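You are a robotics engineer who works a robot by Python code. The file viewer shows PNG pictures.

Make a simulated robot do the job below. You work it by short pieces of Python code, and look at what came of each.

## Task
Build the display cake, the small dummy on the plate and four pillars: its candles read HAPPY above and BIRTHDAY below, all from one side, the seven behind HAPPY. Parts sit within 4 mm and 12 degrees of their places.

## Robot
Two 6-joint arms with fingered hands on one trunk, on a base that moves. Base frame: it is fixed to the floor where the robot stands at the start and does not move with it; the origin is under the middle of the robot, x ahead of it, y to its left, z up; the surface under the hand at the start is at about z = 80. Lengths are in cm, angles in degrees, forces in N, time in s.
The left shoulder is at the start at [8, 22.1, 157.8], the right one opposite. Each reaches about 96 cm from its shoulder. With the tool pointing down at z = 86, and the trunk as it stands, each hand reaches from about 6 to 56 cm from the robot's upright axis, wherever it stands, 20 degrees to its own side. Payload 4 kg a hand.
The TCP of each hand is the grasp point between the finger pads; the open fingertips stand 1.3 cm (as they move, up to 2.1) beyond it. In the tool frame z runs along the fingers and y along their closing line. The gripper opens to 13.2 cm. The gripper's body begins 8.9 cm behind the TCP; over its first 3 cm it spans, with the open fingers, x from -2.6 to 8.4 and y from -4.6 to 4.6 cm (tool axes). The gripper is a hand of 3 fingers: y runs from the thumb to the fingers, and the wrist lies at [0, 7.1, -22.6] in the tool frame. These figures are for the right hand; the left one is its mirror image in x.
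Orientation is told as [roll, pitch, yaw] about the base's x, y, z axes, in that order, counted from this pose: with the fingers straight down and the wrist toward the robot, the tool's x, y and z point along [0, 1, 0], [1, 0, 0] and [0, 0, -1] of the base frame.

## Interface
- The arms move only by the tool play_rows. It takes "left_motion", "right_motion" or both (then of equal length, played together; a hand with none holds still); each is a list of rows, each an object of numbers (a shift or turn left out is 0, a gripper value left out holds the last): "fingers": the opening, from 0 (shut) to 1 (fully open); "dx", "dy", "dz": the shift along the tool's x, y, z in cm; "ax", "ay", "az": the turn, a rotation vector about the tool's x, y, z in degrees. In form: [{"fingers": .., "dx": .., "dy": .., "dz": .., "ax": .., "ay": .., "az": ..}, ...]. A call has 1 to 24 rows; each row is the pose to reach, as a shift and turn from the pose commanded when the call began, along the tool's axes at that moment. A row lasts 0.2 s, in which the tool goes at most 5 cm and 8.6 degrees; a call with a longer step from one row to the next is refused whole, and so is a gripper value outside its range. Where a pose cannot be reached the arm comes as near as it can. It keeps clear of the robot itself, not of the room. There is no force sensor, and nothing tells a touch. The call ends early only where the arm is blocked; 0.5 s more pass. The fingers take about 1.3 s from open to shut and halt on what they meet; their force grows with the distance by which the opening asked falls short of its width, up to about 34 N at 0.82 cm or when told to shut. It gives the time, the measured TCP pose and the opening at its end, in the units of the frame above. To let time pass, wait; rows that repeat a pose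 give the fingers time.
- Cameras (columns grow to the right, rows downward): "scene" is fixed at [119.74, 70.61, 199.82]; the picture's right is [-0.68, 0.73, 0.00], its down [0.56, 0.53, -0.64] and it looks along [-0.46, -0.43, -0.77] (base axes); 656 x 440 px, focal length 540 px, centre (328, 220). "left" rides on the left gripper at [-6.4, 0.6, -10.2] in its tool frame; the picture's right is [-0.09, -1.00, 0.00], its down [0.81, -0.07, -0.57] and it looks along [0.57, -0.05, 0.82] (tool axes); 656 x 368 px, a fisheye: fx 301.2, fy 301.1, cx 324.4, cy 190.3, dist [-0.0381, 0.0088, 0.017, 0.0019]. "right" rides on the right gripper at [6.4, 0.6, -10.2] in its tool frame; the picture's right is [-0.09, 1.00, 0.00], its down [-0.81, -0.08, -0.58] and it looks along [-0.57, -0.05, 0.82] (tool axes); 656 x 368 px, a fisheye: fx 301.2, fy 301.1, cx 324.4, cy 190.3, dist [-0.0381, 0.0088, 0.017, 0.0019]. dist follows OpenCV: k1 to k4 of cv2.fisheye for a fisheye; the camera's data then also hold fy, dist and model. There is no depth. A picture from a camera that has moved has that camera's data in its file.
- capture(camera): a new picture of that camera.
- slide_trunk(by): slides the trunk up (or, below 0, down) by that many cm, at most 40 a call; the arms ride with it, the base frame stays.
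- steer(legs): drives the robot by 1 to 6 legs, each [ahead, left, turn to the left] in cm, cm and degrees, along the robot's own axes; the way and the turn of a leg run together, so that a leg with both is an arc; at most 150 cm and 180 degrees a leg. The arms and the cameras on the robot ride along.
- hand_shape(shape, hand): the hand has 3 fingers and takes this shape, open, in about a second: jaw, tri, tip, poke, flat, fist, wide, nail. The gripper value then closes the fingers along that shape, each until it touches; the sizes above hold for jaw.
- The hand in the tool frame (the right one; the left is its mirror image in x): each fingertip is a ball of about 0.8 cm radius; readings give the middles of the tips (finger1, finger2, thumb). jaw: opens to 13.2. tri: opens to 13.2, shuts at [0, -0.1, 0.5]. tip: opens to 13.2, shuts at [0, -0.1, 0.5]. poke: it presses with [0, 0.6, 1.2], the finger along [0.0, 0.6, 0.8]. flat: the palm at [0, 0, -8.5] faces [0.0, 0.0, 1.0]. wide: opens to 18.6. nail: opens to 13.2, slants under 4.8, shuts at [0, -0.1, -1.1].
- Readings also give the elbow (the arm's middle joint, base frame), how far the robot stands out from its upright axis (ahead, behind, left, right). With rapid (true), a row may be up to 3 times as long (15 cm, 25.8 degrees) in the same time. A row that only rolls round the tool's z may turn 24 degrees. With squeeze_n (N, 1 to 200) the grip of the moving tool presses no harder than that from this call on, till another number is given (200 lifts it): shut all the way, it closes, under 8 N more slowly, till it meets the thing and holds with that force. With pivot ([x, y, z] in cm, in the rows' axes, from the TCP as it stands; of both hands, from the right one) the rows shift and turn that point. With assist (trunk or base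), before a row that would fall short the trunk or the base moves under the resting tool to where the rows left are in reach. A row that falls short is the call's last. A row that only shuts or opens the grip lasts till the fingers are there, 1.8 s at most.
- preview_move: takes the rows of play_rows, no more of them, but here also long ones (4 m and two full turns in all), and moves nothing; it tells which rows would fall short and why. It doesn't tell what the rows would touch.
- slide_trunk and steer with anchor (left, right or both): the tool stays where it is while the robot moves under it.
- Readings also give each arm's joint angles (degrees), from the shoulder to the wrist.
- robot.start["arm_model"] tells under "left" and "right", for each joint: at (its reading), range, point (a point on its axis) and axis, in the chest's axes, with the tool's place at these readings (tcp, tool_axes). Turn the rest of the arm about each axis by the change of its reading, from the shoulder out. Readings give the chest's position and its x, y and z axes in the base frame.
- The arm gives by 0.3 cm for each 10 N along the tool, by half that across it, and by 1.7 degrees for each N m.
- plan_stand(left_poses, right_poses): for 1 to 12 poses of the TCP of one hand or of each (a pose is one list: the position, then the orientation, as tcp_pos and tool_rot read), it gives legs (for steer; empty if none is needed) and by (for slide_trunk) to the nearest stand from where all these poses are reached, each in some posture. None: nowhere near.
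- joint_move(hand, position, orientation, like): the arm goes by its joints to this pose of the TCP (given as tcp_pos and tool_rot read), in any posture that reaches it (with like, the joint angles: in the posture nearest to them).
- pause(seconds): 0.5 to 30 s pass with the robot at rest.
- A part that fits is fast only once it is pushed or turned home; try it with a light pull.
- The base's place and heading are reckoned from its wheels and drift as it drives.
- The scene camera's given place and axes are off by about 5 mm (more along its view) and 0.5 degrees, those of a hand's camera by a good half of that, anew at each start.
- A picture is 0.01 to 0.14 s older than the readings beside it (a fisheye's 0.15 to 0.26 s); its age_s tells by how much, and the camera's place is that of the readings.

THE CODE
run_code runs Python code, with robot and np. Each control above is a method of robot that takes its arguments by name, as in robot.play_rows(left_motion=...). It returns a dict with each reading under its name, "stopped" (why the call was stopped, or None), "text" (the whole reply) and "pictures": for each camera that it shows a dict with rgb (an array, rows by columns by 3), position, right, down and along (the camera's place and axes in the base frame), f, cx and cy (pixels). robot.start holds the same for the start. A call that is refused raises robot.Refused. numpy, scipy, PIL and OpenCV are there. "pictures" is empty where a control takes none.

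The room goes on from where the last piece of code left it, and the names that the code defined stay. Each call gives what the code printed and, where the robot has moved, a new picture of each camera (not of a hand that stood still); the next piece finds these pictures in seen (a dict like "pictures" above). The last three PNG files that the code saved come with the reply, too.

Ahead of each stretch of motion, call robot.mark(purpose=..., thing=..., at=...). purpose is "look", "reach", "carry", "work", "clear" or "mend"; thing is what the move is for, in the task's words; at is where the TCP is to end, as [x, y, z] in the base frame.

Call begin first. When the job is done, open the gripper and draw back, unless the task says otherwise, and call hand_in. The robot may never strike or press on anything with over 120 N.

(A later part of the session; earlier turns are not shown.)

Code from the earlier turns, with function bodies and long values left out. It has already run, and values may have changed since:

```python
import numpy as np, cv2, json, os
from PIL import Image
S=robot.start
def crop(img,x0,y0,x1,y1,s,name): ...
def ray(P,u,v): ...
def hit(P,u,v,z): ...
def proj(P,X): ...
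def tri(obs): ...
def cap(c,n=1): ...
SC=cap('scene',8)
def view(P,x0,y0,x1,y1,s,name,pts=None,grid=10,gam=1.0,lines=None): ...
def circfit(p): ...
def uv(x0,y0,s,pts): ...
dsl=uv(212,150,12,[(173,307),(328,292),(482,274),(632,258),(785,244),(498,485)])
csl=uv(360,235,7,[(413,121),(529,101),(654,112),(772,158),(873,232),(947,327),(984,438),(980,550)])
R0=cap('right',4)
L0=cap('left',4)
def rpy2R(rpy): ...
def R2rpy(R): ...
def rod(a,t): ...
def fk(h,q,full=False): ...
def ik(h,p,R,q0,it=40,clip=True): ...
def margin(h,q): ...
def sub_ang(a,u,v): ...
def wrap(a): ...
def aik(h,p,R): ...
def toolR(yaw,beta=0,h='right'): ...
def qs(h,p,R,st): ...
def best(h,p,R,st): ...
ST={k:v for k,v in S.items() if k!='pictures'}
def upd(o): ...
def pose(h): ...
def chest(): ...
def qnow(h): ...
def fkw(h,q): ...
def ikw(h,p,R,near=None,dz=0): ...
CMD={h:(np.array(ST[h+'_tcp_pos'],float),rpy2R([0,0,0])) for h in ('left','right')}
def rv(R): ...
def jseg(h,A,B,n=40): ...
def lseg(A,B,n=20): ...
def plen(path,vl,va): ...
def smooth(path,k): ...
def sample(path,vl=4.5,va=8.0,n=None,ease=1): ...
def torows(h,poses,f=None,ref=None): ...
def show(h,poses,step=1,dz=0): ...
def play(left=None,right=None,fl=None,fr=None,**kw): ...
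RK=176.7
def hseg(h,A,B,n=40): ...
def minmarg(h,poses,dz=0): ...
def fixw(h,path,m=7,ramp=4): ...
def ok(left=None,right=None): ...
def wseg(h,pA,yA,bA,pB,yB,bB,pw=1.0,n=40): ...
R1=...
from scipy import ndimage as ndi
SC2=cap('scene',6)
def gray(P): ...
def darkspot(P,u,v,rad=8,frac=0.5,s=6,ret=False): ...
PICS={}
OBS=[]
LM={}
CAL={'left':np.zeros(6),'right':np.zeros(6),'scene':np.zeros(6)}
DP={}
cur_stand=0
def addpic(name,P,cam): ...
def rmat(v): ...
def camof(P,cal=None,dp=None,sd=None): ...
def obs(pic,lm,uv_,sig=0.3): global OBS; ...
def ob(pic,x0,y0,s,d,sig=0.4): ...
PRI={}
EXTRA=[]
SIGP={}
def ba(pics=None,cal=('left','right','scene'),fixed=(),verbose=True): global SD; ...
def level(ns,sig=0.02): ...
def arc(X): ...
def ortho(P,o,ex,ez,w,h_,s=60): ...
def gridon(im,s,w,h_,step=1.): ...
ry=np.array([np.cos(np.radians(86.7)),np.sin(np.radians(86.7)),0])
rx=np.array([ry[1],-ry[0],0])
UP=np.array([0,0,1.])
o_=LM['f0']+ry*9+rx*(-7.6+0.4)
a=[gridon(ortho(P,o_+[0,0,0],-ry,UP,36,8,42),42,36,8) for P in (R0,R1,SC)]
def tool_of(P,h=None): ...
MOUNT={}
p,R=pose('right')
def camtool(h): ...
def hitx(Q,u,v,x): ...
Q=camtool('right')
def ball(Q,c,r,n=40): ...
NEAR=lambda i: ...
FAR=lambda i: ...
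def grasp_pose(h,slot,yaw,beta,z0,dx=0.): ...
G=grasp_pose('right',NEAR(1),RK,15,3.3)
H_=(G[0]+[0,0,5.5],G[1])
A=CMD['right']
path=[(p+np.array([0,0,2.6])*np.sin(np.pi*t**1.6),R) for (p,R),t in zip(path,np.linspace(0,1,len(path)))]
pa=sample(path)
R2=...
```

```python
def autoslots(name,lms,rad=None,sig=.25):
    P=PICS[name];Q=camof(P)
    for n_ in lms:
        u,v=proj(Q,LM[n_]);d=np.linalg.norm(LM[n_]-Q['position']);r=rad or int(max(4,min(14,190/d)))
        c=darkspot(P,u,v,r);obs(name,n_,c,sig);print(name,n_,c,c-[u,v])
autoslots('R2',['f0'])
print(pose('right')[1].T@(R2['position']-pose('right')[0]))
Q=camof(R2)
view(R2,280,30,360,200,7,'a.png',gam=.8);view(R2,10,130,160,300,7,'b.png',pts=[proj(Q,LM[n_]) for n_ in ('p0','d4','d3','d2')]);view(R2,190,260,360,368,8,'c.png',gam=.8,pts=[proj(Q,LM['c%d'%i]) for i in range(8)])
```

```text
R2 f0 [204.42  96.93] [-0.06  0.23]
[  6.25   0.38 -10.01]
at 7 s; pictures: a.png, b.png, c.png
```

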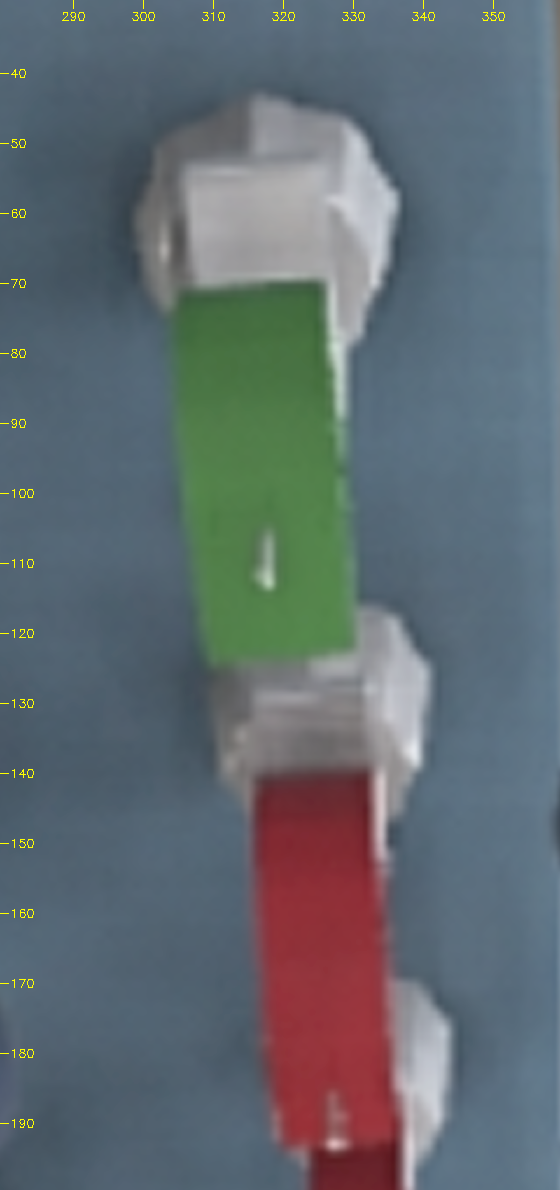

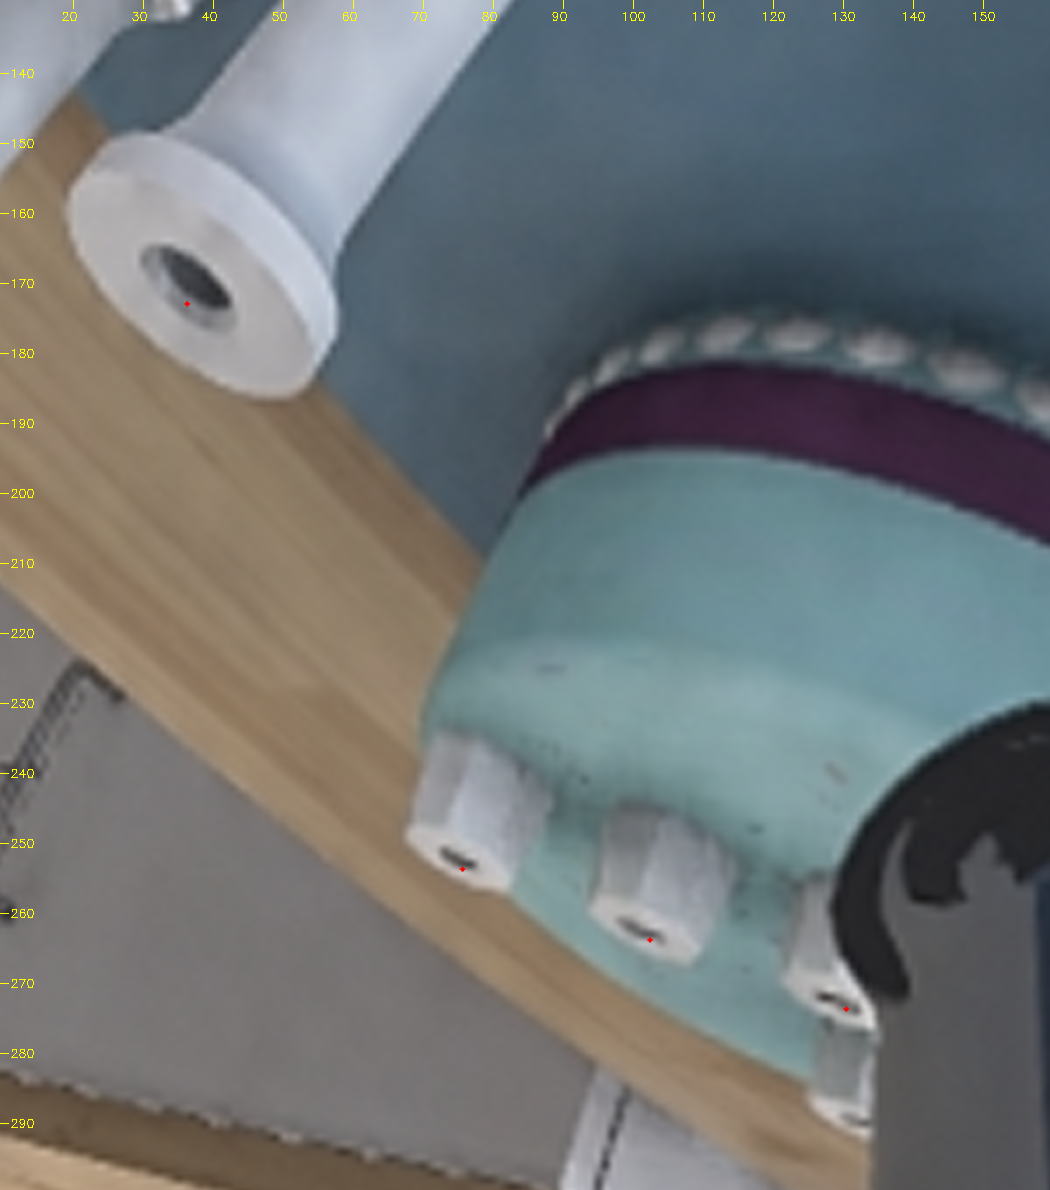

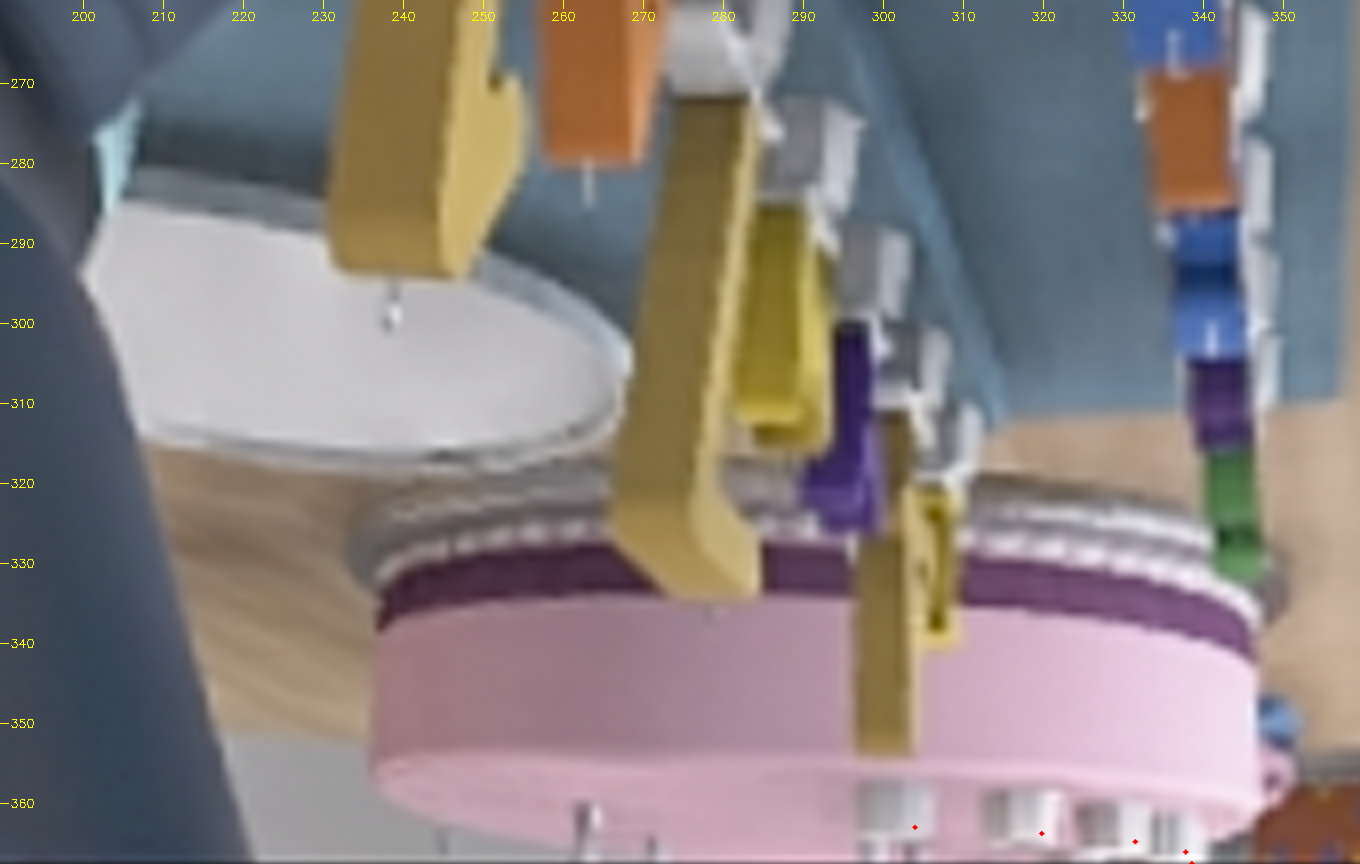

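```python
ob('R2',10,130,7,dict(p0=(190,289),d4=(457,858),d3=(639,930),d2=(838,1002)),.3)
ob('R2',280,30,7,dict(Pa=(208,667),Pb=(358,651),Pw=(265,580)),.4)
SIG0=np.array([.1,.1,.1,.08,.08,.08])
_addpic=addpic
def addpic(name,P,cam):
    _addpic(name,P,cam);SIGP[name]=SIG0.copy()
    if cam!='scene': P['tcp']=pose(cam);P['cmd']=CMD[cam];P['tips']=np.array(ST[cam+'_fingertips'])
    return P
for k_ in PICS: SIGP[k_]=SIG0.copy()
OBS=[o for o in OBS if not o[1].startswith('P')]
ba()
for n_ in ('d0','d2','d4','d5','f0','p0','c0','c7','s0'): print(n_,LM[n_],SD['L',n_])
Q=camof(R2);print('tool',tool_of(R2)[0],pose('right')[0],CMD['right'][0])
z0=LM['f0'][2]-1.5
def rk(X): d=np.array(X)-LM['f0'];return np.array([d@rx,d@ry,d[2]])
for n_,p,z in [('bar l',(181,166),.3),('bar r',(323,160),.3),('top l',(208,667),4.2),('top r',(358,651),4.2),('wick',(265,530),4.3),('wick top',(265,582),4.8),('sock0',(259,94),-1.7),('sockL',(135,225),-1.7),('sockR',(402,205),-1.7)]:
    print(n_,rk(hit(Q,*uv(280,30,7,[p])[0],z0+z)))
o_=LM['f0']+ry*9+rx*(-6.9)
a=[gridon(ortho(P,o_+[0,0,0],-ry,UP,36,8,42),42,36,8) for P in (R0,R1)]
Image.fromarray(np.vstack(a)).save('b.png')
Image.fromarray(gridon(ortho(R2,LM['f0'],rx,ry,5,5,150),150,5,5,.5)).save('a.png')
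```

```text
cost 27.4 n 112
left [ 0.07 -0.   -0.09  0.02  0.02  0.01] [0.23 0.22 0.22 0.29 0.29 0.29]
right [ 0.14 -0.08 -0.04  0.29 -0.06 -0.09] [0.1  0.13 0.17 0.13 0.16 0.17]
scene [-0.12  0.27  0.02 -0.13  0.14  0.09] [0.41 0.38 0.46 0.15 0.15 0.17]
L0 [-0.01 -0.01  0.01 -0.    0.    0.  ]
R0 [ 0.01  0.01 -0.   -0.   -0.   -0.03]
R1 [ 0.02  0.01 -0.09  0.03 -0.01 -0.09]
R2 [-0.03 -0.02  0.08 -0.02 -0.04  0.13]
d0 [ 50.4  -14.15  89.43] [0.08 0.07 0.2 ]
d2 [ 56.08 -18.6   89.44] [0.07 0.07 0.2 ]
d4 [ 61.76 -23.06  89.44] [0.08 0.08 0.2 ]
d5 [ 60.27 -13.23  89.44] [0.09 0.09 0.2 ]
f0 [ 39.79 -33.51  84.08] [0.08 0.08 0.2 ]
p0 [ 50.76 -35.71  90.76] [0.08 0.08 0.2 ]
c0 [48.4  57.26 91.15] [0.24 0.23 0.32]
c7 [47.1  33.45 91.15] [0.23 0.2  0.32]
s0 [ 59.35 -22.91  87.81] [0.08 0.07 0.21]
tool [ 32.25 -33.17  92.42] [ 32.   -33.36  92.44] [ 32.26 -33.26  92.12]
bar l [-6.92 -1.47 -1.2 ]
bar r [-8.18 -1.4  -1.2 ]
top l [-6.91  1.35  2.7 ]
top r [-8.14  1.31  2.7 ]
wick [-7.51 -0.02  2.8 ]
wick top [-7.5   0.13  3.3 ]
sock0 [-7.6  -1.33 -3.2 ]
sockL [-6.21 -0.   -3.2 ]
sockR [-8.9   0.05 -3.2 ]
at 7 s; pictures: b.png, a.png
```

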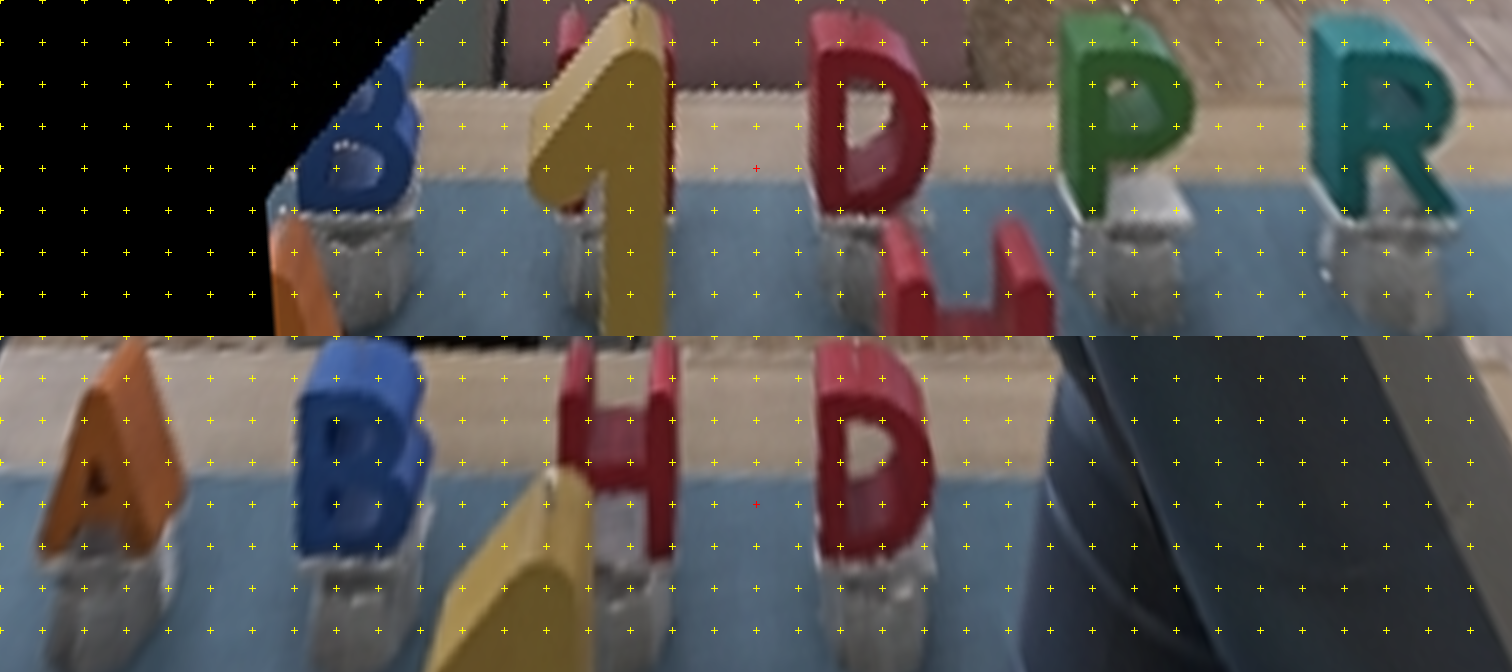

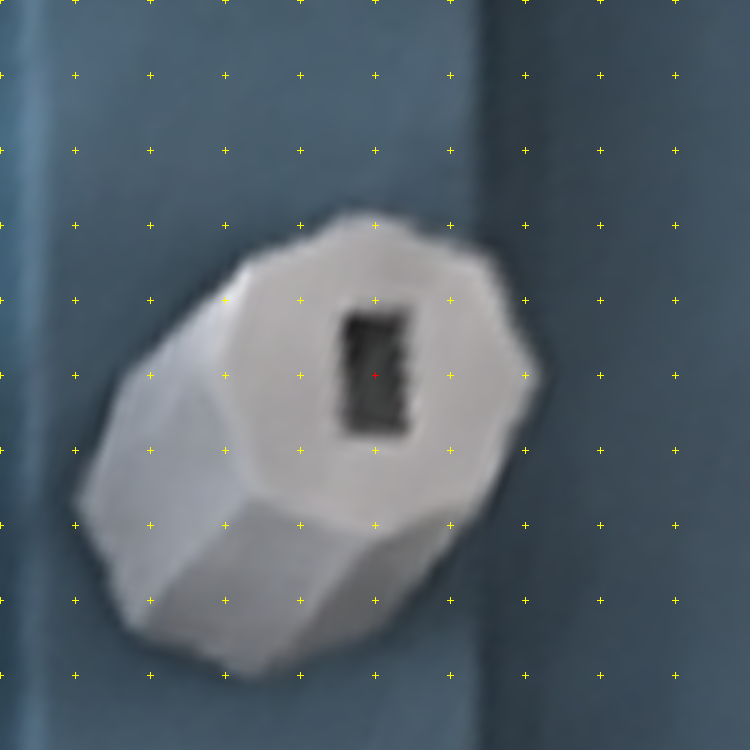

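```python
NEAR=lambda i:LM['f0']+rx*(-7.53)+ry*6.25*(i-1)+[0,0,-1.5]
def corr(h,P,G):
    "commanded pose that brings the tool, as fitted in picture P, to G"
    p,R=tool_of(P,h);pc,Rc=P['cmd']
    return (pc+G[0]-p,G[1]@R.T@Rc)
def line(h,B,vl=2.5,va=6,n=None,A=None): return sample(lseg(A or CMD[h],B,6),vl,va,n)
G=grasp_pose('right',NEAR(1),RK,15,3.25)
R2['cmd']=CMD['right']
T=corr('right',R2,G);print(T[0],R2rpy(T[1]),G[0])
play(right=line('right',T),fr=0.2)
R3=addpic('R3',cap('right',2),'right')
Q=camof(R3)
def box(o,yaw,x,y,z):
    R=toolR(yaw);ex,ey=R[:,0],R[:,1];c=lambda a,b,d:np.array(o)+ex*x[a]+ey*y[b]+UP*z[d]
    return [[c(0,0,d),c(1,0,d),c(1,1,d),c(0,1,d),c(0,0,d)] for d in (0,1)]+[[c(a,b,0),c(a,b,1)] for a in (0,1) for b in (0,1)]
def pl(Q,Ls): return [proj(Q,np.array([np.array(a)+(np.array(b)-a)*t for a,b in zip(L[:-1],L[1:]) for t in np.linspace(0,1,5)])) for L in Ls]
view(R3,240,50,410,240,6,'a.png',gam=.7,lines=pl(Q,box(NEAR(1),RK,(-1.42,1.42),(-.6,.6),(0,4.3))))
view(R3,240,50,410,240,6,'b.png',gam=.7)
print(proj(Q,LM['f0']),tool_of(R3)[0])
```

```text
[ 32.22 -33.28  86.25] [-15.07  -0.12 176.32] [ 32.22 -33.19  86.55]
right t 8.3 at [ 31.9  -33.39  86.56] [-14.9, -0.2, 176.3] err [-0.32 -0.11  0.31] [-0.16  0.09 -0.01] gap 2.66 q [ 46. -19.  94.  43. -58. 125.] chest [0.29, 0.06, 157.9]
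[175.86 160.73] [ 32.21 -33.31  86.58]
at 8 s; pictures: scene, right, a.png, b.png
```

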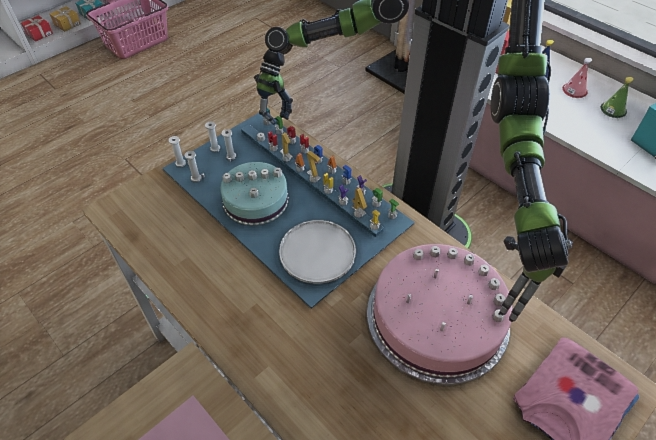

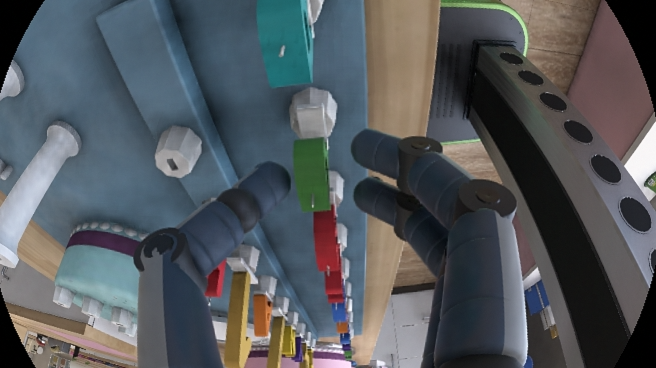

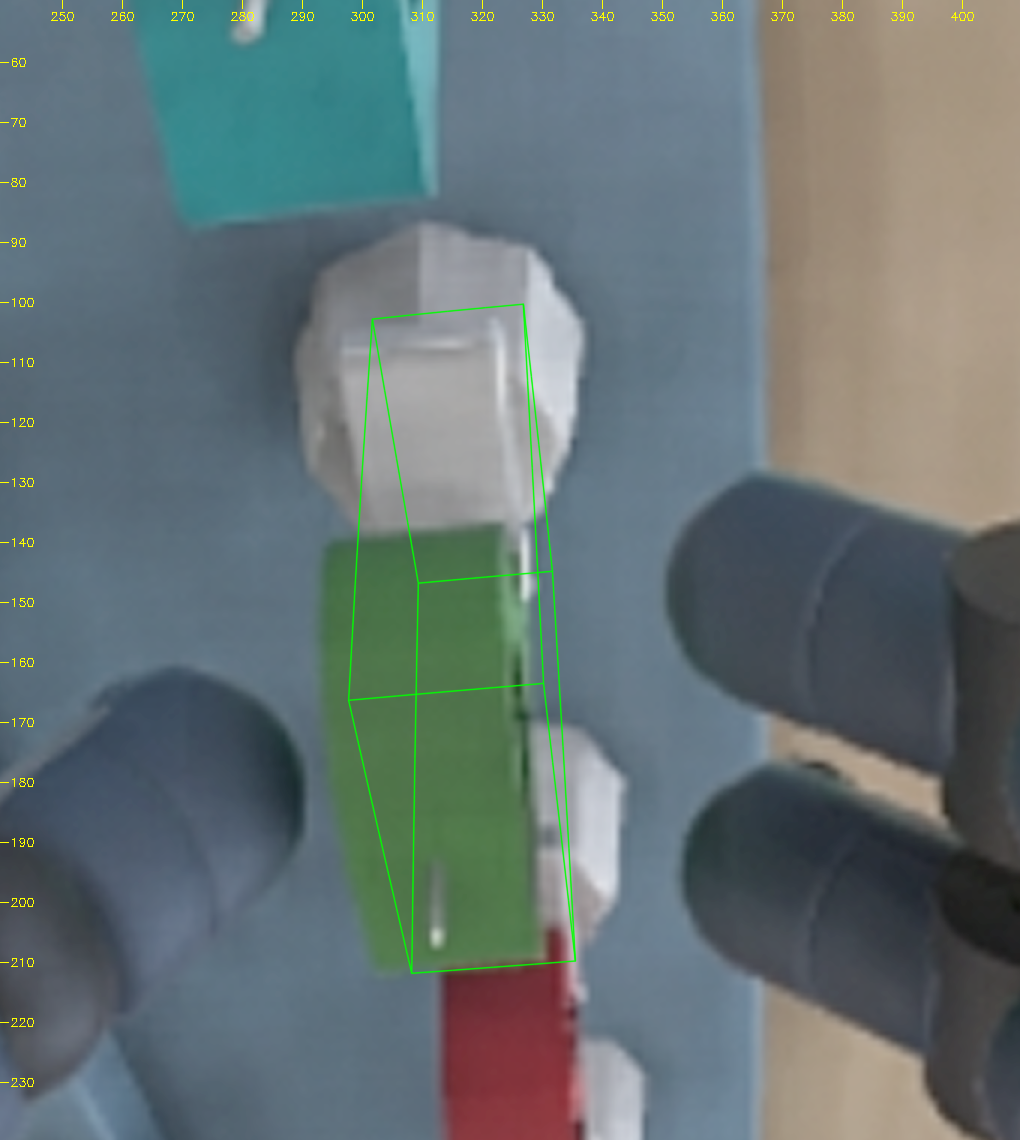

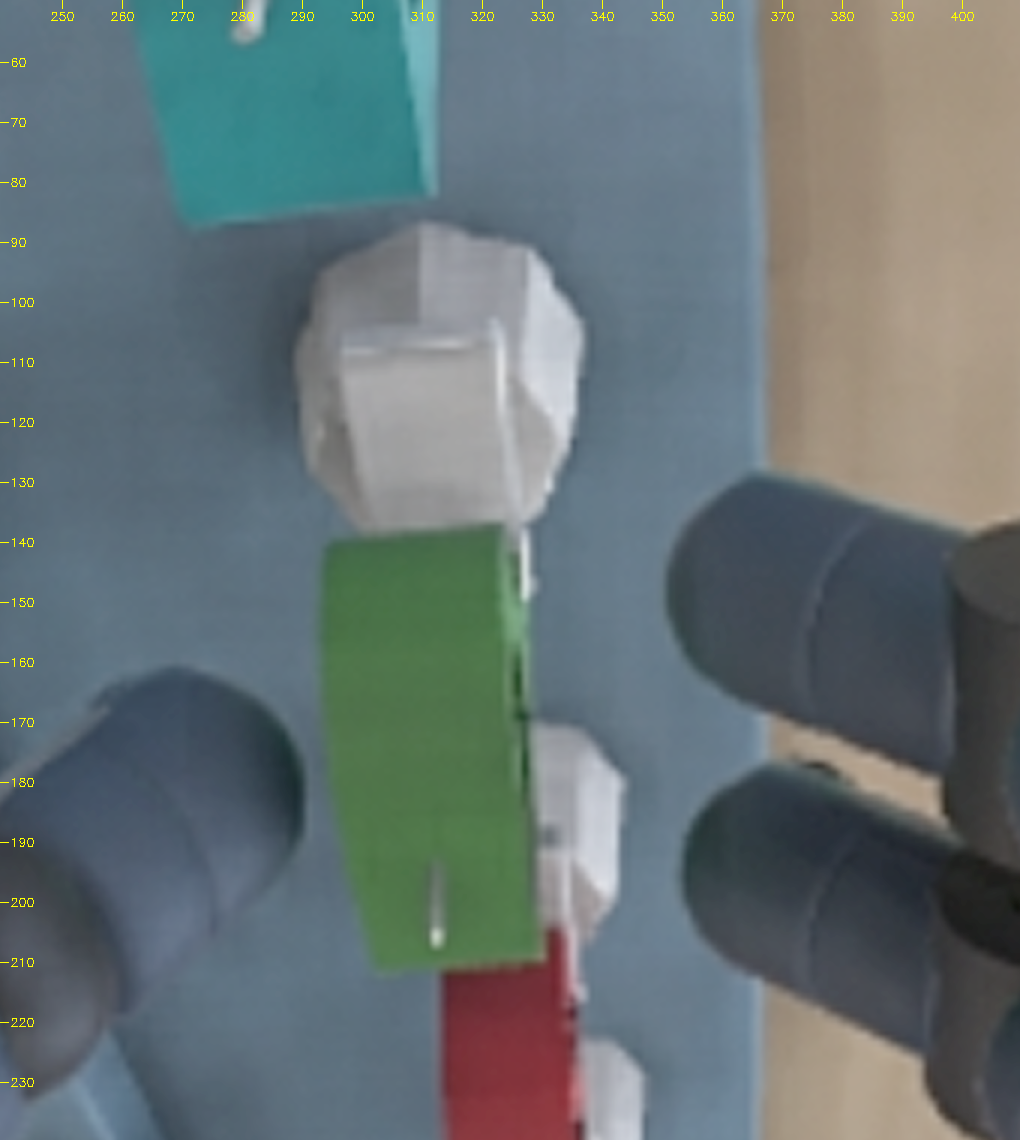

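```python
autoslots('R3',['f0'])
R0['tcp']=(np.array(S['right_tcp_pos']),rpy2R(S['right_tool_rot']));L0['tcp']=(np.array(S['left_tcp_pos']),rpy2R(S['left_tool_rot']))
R1['tcp']=(np.array([49.66,-23.98,98.25]),rpy2R([11.9,0,-99.8]));R2['tcp']=(np.array([32.0,-33.36,92.44]),rpy2R([-15,.1,176.6]))
view(R3,0,215,160,345,7,'a.png',pts=[proj(camof(R3),LM[n_]) for n_ in ('p0','d4','d3','d2','d1','d0')])
for P in (R0,R1,R2,R3):
    p,R=P['tcp'];print(P['name'],R.T@(P['position']-p),rv((R.T@P['Rc'])@MOUNT['right'][1].T),P['position'])
print(R3['o'])
o=robot.capture(camera='right');print(o['pictures']['right']['position'],o['text'])
print(seen['right']['position'])
```

```text
R3 f0 [171.98 164.22] [-3.88  3.49]
R0 [  6.45   0.72 -10.16] [0. 0. 0.] [ 62.55 -21.89 108.76]
R1 [  6.63   0.63 -10.02] [-0.02  0.01 -0.16] [ 53.91 -25.35 109.42]
R2 [  6.25   0.38 -10.01] [-0.1   0.05 -0.34] [ 31.09 -41.95 100.49]
R3 [  6.33   0.42 -10.17] [ 0.15  0.1  -0.28] [ 30.95 -42.08  94.76]
{'stopped': None, 'text': 'taken', 'taken': ''}
[ 30.95 -42.08  94.76] taken
[ 30.95 -42.08  94.76]
at 8 s; pictures: a.png
```

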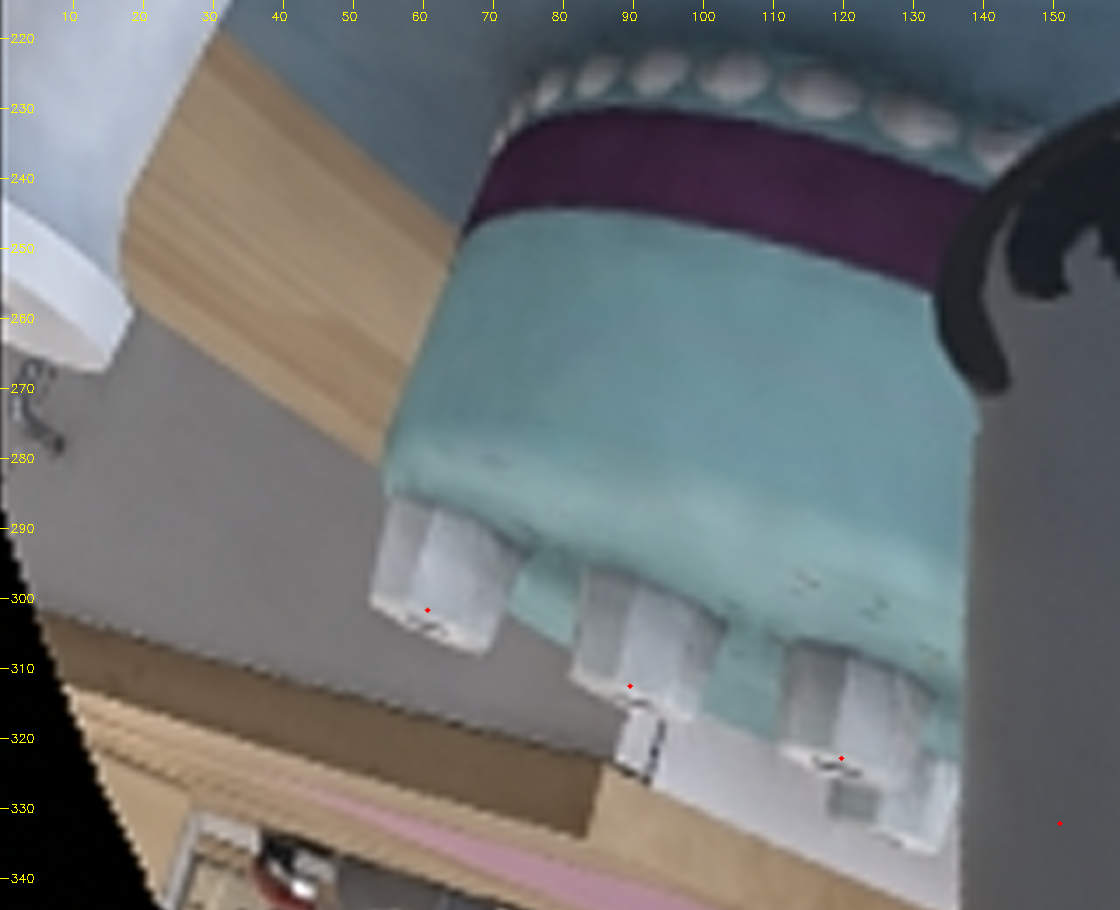

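```python
R3b=cap('right',2)
print(R3['age_s'],R3b['age_s'],darkspot(R3b,172,164,11),darkspot(R3,172,164,11),np.abs(R3b['f32']-R3['f32']).mean())
for f in sorted(os.listdir('pics')):
    if f.endswith('right.png'):
        im=np.array(Image.open('pics/'+f).convert('RGB'));j=json.load(open('pics/'+f[:-3]+'json'))
        print(f,j.get('position'),j.get('age_s'),darkspot(dict(rgb=im),172,164,11),darkspot(dict(rgb=im),204,97,11))
ob('R3',0,215,7,dict(d4=(426,625),d2=(838,770)),.5)
ba()
```

```text
0.207 0.207 [171.98 164.22] [171.98 164.22] 3.8976526
000_right.png [62.55, -21.89, 108.76] 0.235 [164.35 163.74] [196.58  93.95]
001_right.png [62.55, -21.89, 108.76] 0.235 [164.31 163.89] [196.52  92.14]
010_right.png [62.55, -21.89, 108.76] 0.235 [164.57 163.79] [198.03  93.98]
011_right.png [62.55, -21.89, 108.76] 0.235 [164.42 163.83] [198.2   94.22]
012_right.png [62.55, -21.89, 108.76] 0.235 [164.61 163.76] [198.29  94.2 ]
013_right.png [62.55, -21.89, 108.76] 0.235 [164.71 163.77] [198.26  94.25]
019_right.png [62.55, -21.89, 108.76] 0.235 [164.5  163.75] [198.45  94.16]
021_right.png [62.55, -21.89, 108.76] 0.235 [164.72 163.79] [198.49  94.23]
023_right.png [62.55, -21.89, 108.76] 0.235 [164.6  163.81] [198.56  94.21]
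026_right.png [53.91, -25.35, 109.42] 0.224 [170.01 170.09] [211.31  94.77]
027_right.png [53.91, -25.35, 109.42] 0.224 [170.02 170.08] [211.32  94.64]
028_right.png [53.91, -25.35, 109.42] 0.224 [170.01 170.08] [211.37  94.67]
037_right.png [31.09, -41.95, 100.49] 0.222 [170.14 171.08] [204.41  96.93]
038_right.png [31.09, -41.95, 100.49] 0.222 [170.11 171.14] [204.42  96.94]
039_right.png [31.09, -41.95, 100.49] 0.222 [169.52 171.09] [204.41  96.93]
041_right.png [30.95, -42.08, 94.76] 0.207 [171.99 164.23] [208.    97.81]
042_right.png [30.95, -42.08, 94.76] 0.207 [171.99 164.23] [207.98  97.82]
043_right.png [30.95, -42.08, 94.76] 0.207 [171.98 164.23] [208.03  97.76]
044_right.png [30.95, -42.08, 94.76] 0.207 [171.98 164.23] [208.07  97.75]
045_right.png [30.95, -42.08, 94.76] 0.207 [171.98 164.23] [207.92  97.95]
046_right.png [30.95, -42.08, 94.76] 0.207 [171.97 164.22] [208.04  97.71]
cost 36.3 n 118
left [ 0.07 -0.05 -0.13  0.04  0.02  0.  ] [0.23 0.22 0.22 0.29 0.29 0.29]
right [ 0.14 -0.12 -0.03  0.26 -0.03 -0.06] [0.09 0.13 0.16 0.13 0.16 0.16]
scene [-0.09  0.22  0.14 -0.14  0.12  0.08] [0.41 0.38 0.46 0.15 0.15 0.17]
L0 [-0.01 -0.02  0.01 -0.    0.    0.  ]
R0 [ 0.01  0.    0.03 -0.01 -0.   -0.01]
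R1 [ 0.03  0.03 -0.06  0.03 -0.02 -0.08]
R2 [ 0.07  0.    0.12 -0.02 -0.07  0.17]
R3 [-0.11 -0.01 -0.1  -0.    0.05 -0.08]
at 8 s; pictures: none, as the robot has not moved
```

```python
Q=camof(R3);z0=LM['f0'][2]-1.5
for n_,p,z in [('bar l',(341,351),.3),('bar r',(495,341),.3),('top l',(374,971),4.2),('top r',(547,961),4.2),('wick',(437,860),4.3),('wick top',(436,940),4.8),('sock0',(424,222),-1.65)]:
    X=hit(Q,*uv(240,50,6,[p])[0],z0+z);pt,Rt=tool_of(R3);print(n_,rk(X),Rt.T@(X-pt))
print(R3['tips'])
p,R=CMD['right']
T=(p+rx*0.29+ry*0.05,R)
rows=[(p+(T[0]-p)*.6,R),T]
robot.mark(purpose='reach',thing='candle P',at=[float(x) for x in G[0]])
play(right=rows+[T],fr=[0.17,0.14,0.0],squeeze_n=8)
print(ST['right_fingertips'])
R4=addpic('R4',cap('right',2),'right')
view(R4,240,50,410,240,6,'b.png',gam=.7)
```

```text
bar l [-6.91 -1.49 -1.2 ] [ 2.1  -0.86  3.11]
bar r [-8.09 -1.43 -1.2 ] [2.05 0.32 3.12]
top l [-6.87  1.22  2.7 ] [-1.52 -0.89  0.03]
top r [-8.12  1.26  2.7 ] [-1.55  0.36  0.04]
wick [-7.5  -0.08  2.8 ] [-0.28 -0.27 -0.4 ]
wick top [-7.46  0.13  3.3 ] [-0.61 -0.3  -0.83]
sock0 [-7.52 -1.46 -3.15] [ 2.57 -0.25  5.  ]
[[ 1.27  2.12  0.49]
 [-1.26  2.07  0.51]
 [ 0.02 -2.21  0.37]]
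right t 10.5 at [ 32.28 -33.37  86.39] [-14.9, -0.2, 176.3] err [-0.24 -0.13  0.14] [-0.16  0.09 -0.01] gap 0.86 q [ 45. -19.  93.  43. -58. 126.] chest [0.28, 0.06, 157.9]
[[1.16, 1.13, 0.49], [-1.17, 1.09, 0.48], [-0.02, -1.29, 0.44]]
at 10 s; pictures: scene, right, b.png
```

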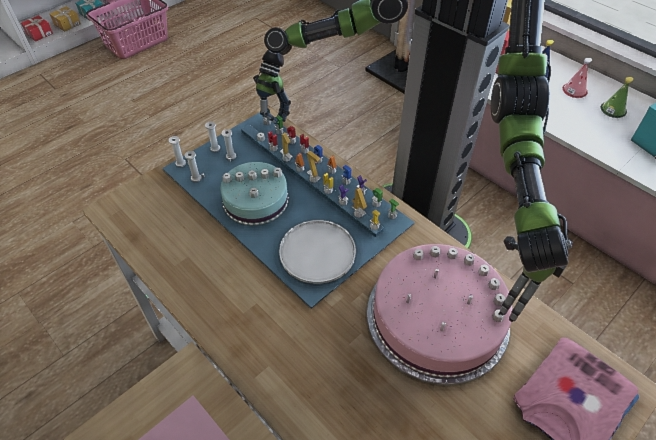

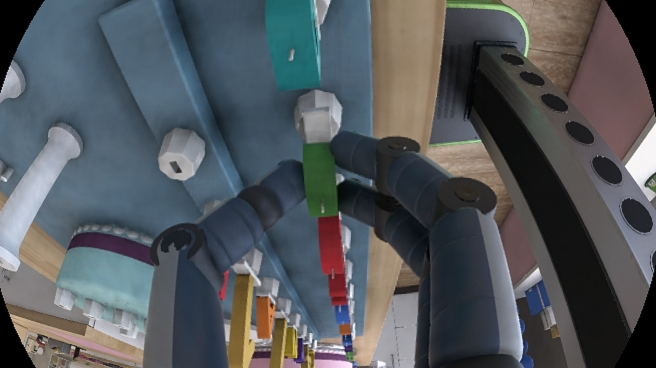

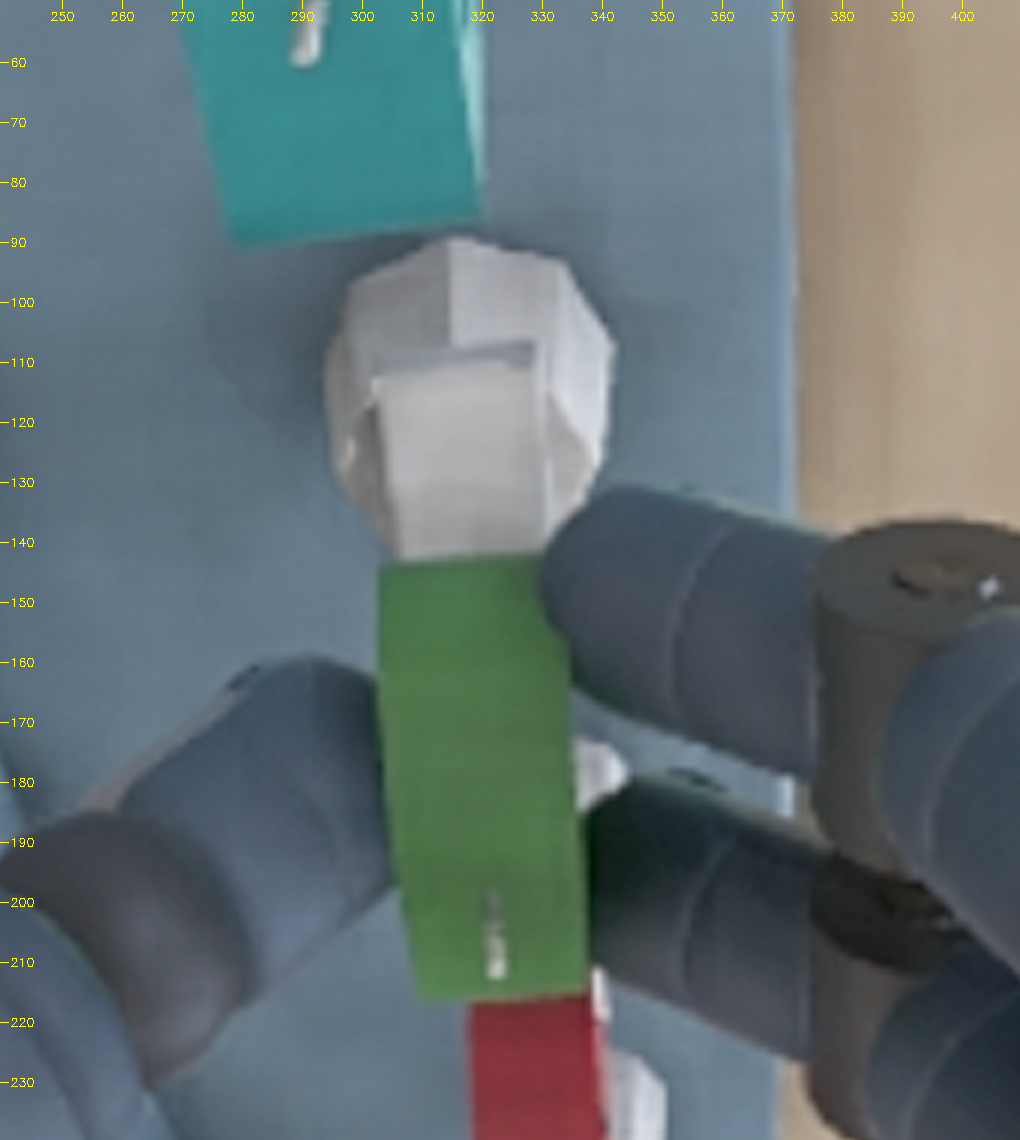

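```python
def up(h,ds): 
    p,R=CMD[h];return [(p+UP*d,R) for d in ds]
robot.mark(purpose='carry',thing='candle P',at=[56.1,-18.6,93.2])
play(right=up('right',[0.5,1.3,2.4,3.8,4.7,5.0,5.0]))
print(ST['right_fingertips'])
R5=addpic('R5',cap('right',2),'right')
view(R5,240,30,410,240,5.5,'b.png',gam=.7)
SCx=cap('scene',4);view(SCx,245,80,305,140,16,'a.png')
```

```text
right t 12.0 at [ 32.17 -33.31  91.37] [-14.9, -0.1, 176.3] err [-0.35 -0.07  0.12] [-0.17 -0.01 -0.02] gap 0.87 q [ 45. -21. 104.  40. -64. 132.] chest [0.29, 0.06, 157.9]
[[1.17, 1.14, 0.51], [-1.17, 1.09, 0.48], [-0.04, -1.17, 0.3]]
at 12 s; pictures: scene, right, b.png, a.png
```

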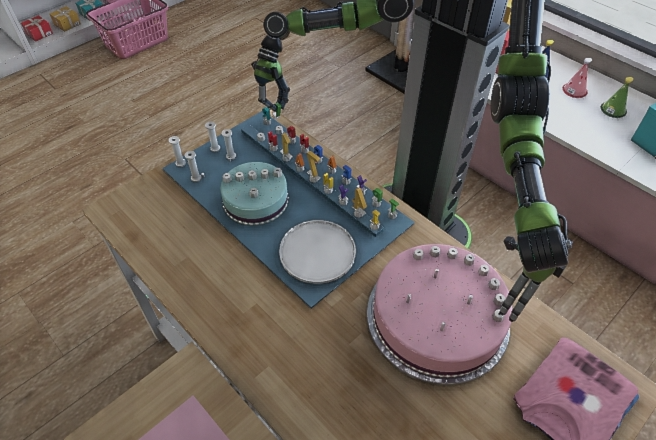

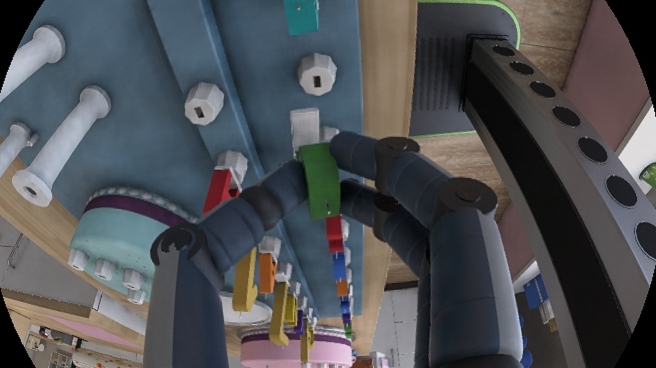

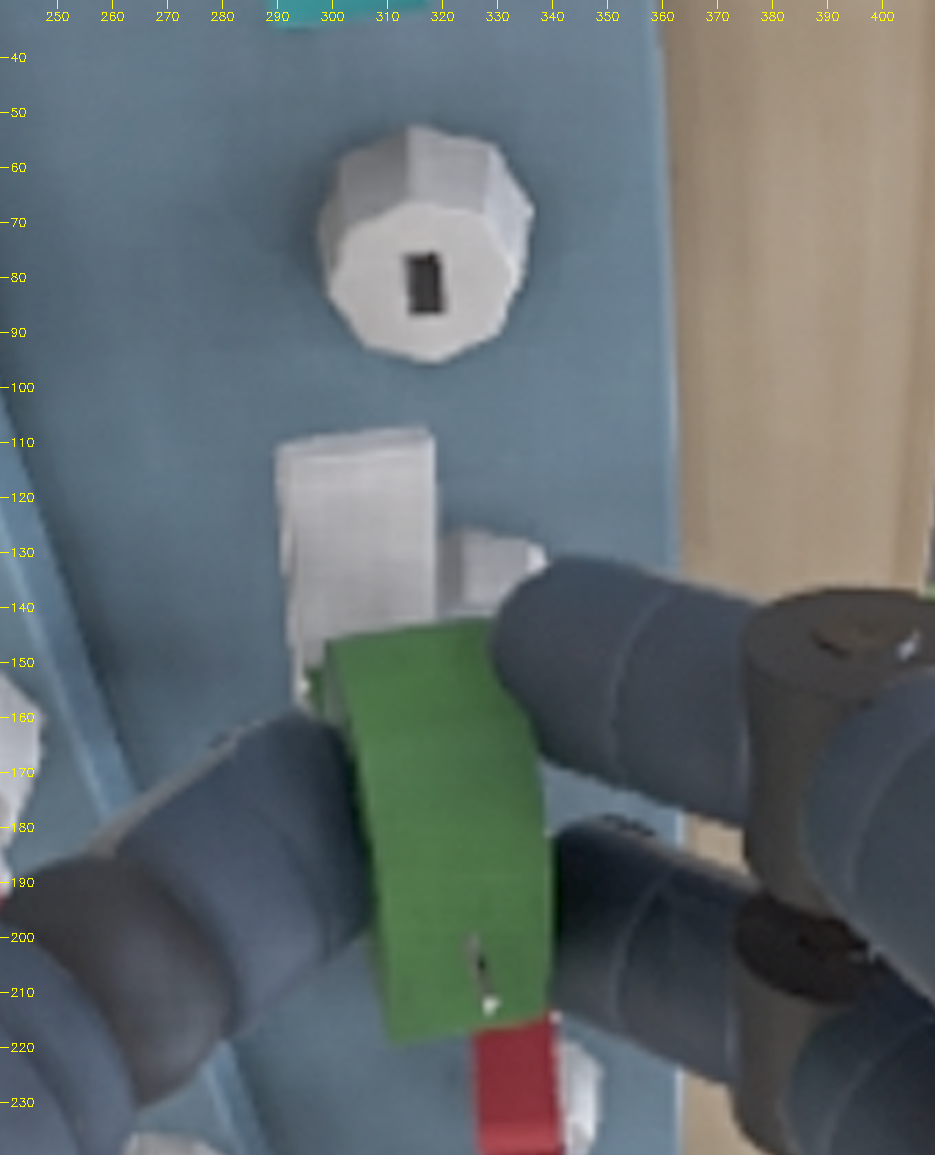

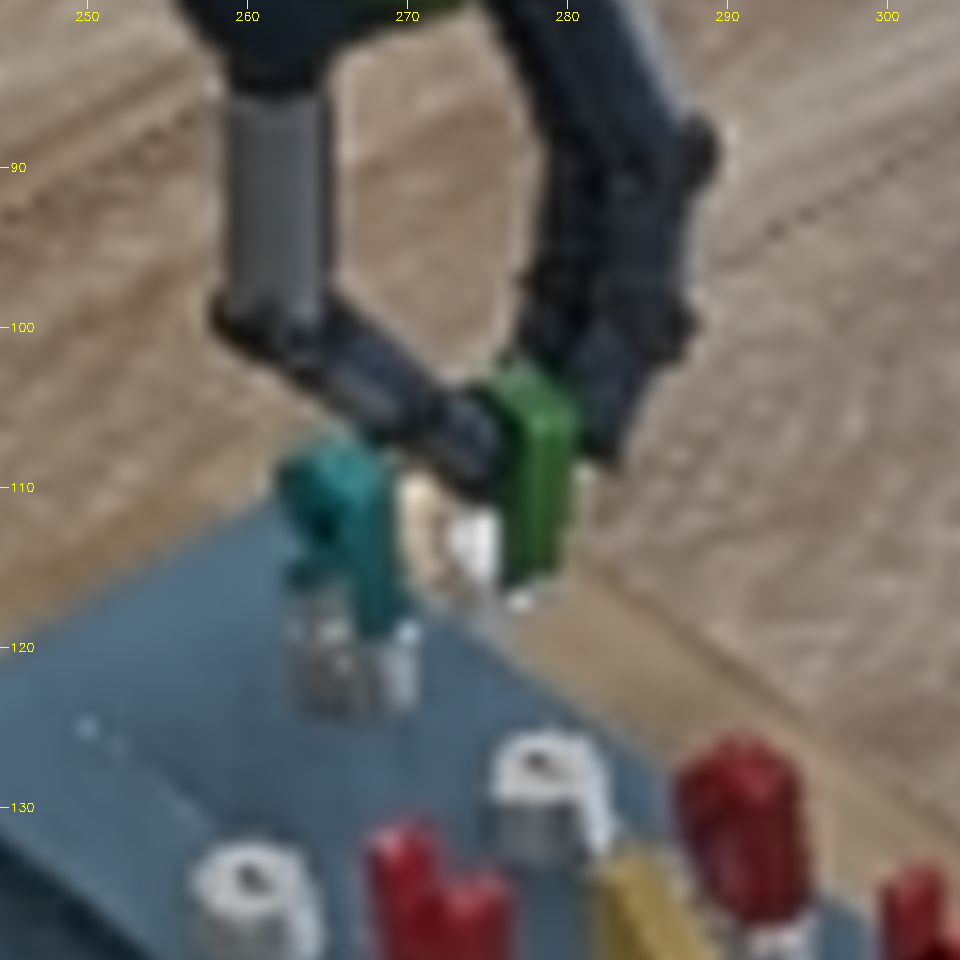

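```python
autoslots('R4',['f0']);autoslots('R5',['f0'])
LM['n1']=NEAR(1);autoslots('R5',['n1']);addpic('S2',SCx,'scene');autoslots('S2',['n1','f0'])
ob('R2',280,30,7,dict(k0=(259,94),k1=(402,205)),.4)
ob('R3',240,50,6,dict(k0=(424,222),k1=(586,325)),.4)
ob('R4',240,50,6,dict(k0=(454,237),k1=(617,347)),.4)
ob('R5',240,30,5.5,dict(k0=(413,126),k1=(535,210)),.4)
for k_ in ('R1','R2','R3'): SIGP[k_]=SIG0*2
view(R5,0,170,160,320,7,'a.png',pts=[proj(camof(R5),LM[n_]) for n_ in ('p0','d4','d3','d2','d5')])
view(R4,285,95,350,225,10,'b.png',gam=.8);view(R5,280,95,350,225,10,'c.png',gam=.8)
```

```text
R4 f0 [175.31 166.86] [1.63 0.85]
R5 f0 [198.91 111.98] [-3.35  4.42]
R5 n1 [316.78  81.16] [-3.77  2.49]
S2 n1 [278.24 127.27] [-0.48  0.11]
S2 f0 [260.3  134.55] [0.03 0.13]
at 12 s; pictures: a.png, b.png, c.png
```

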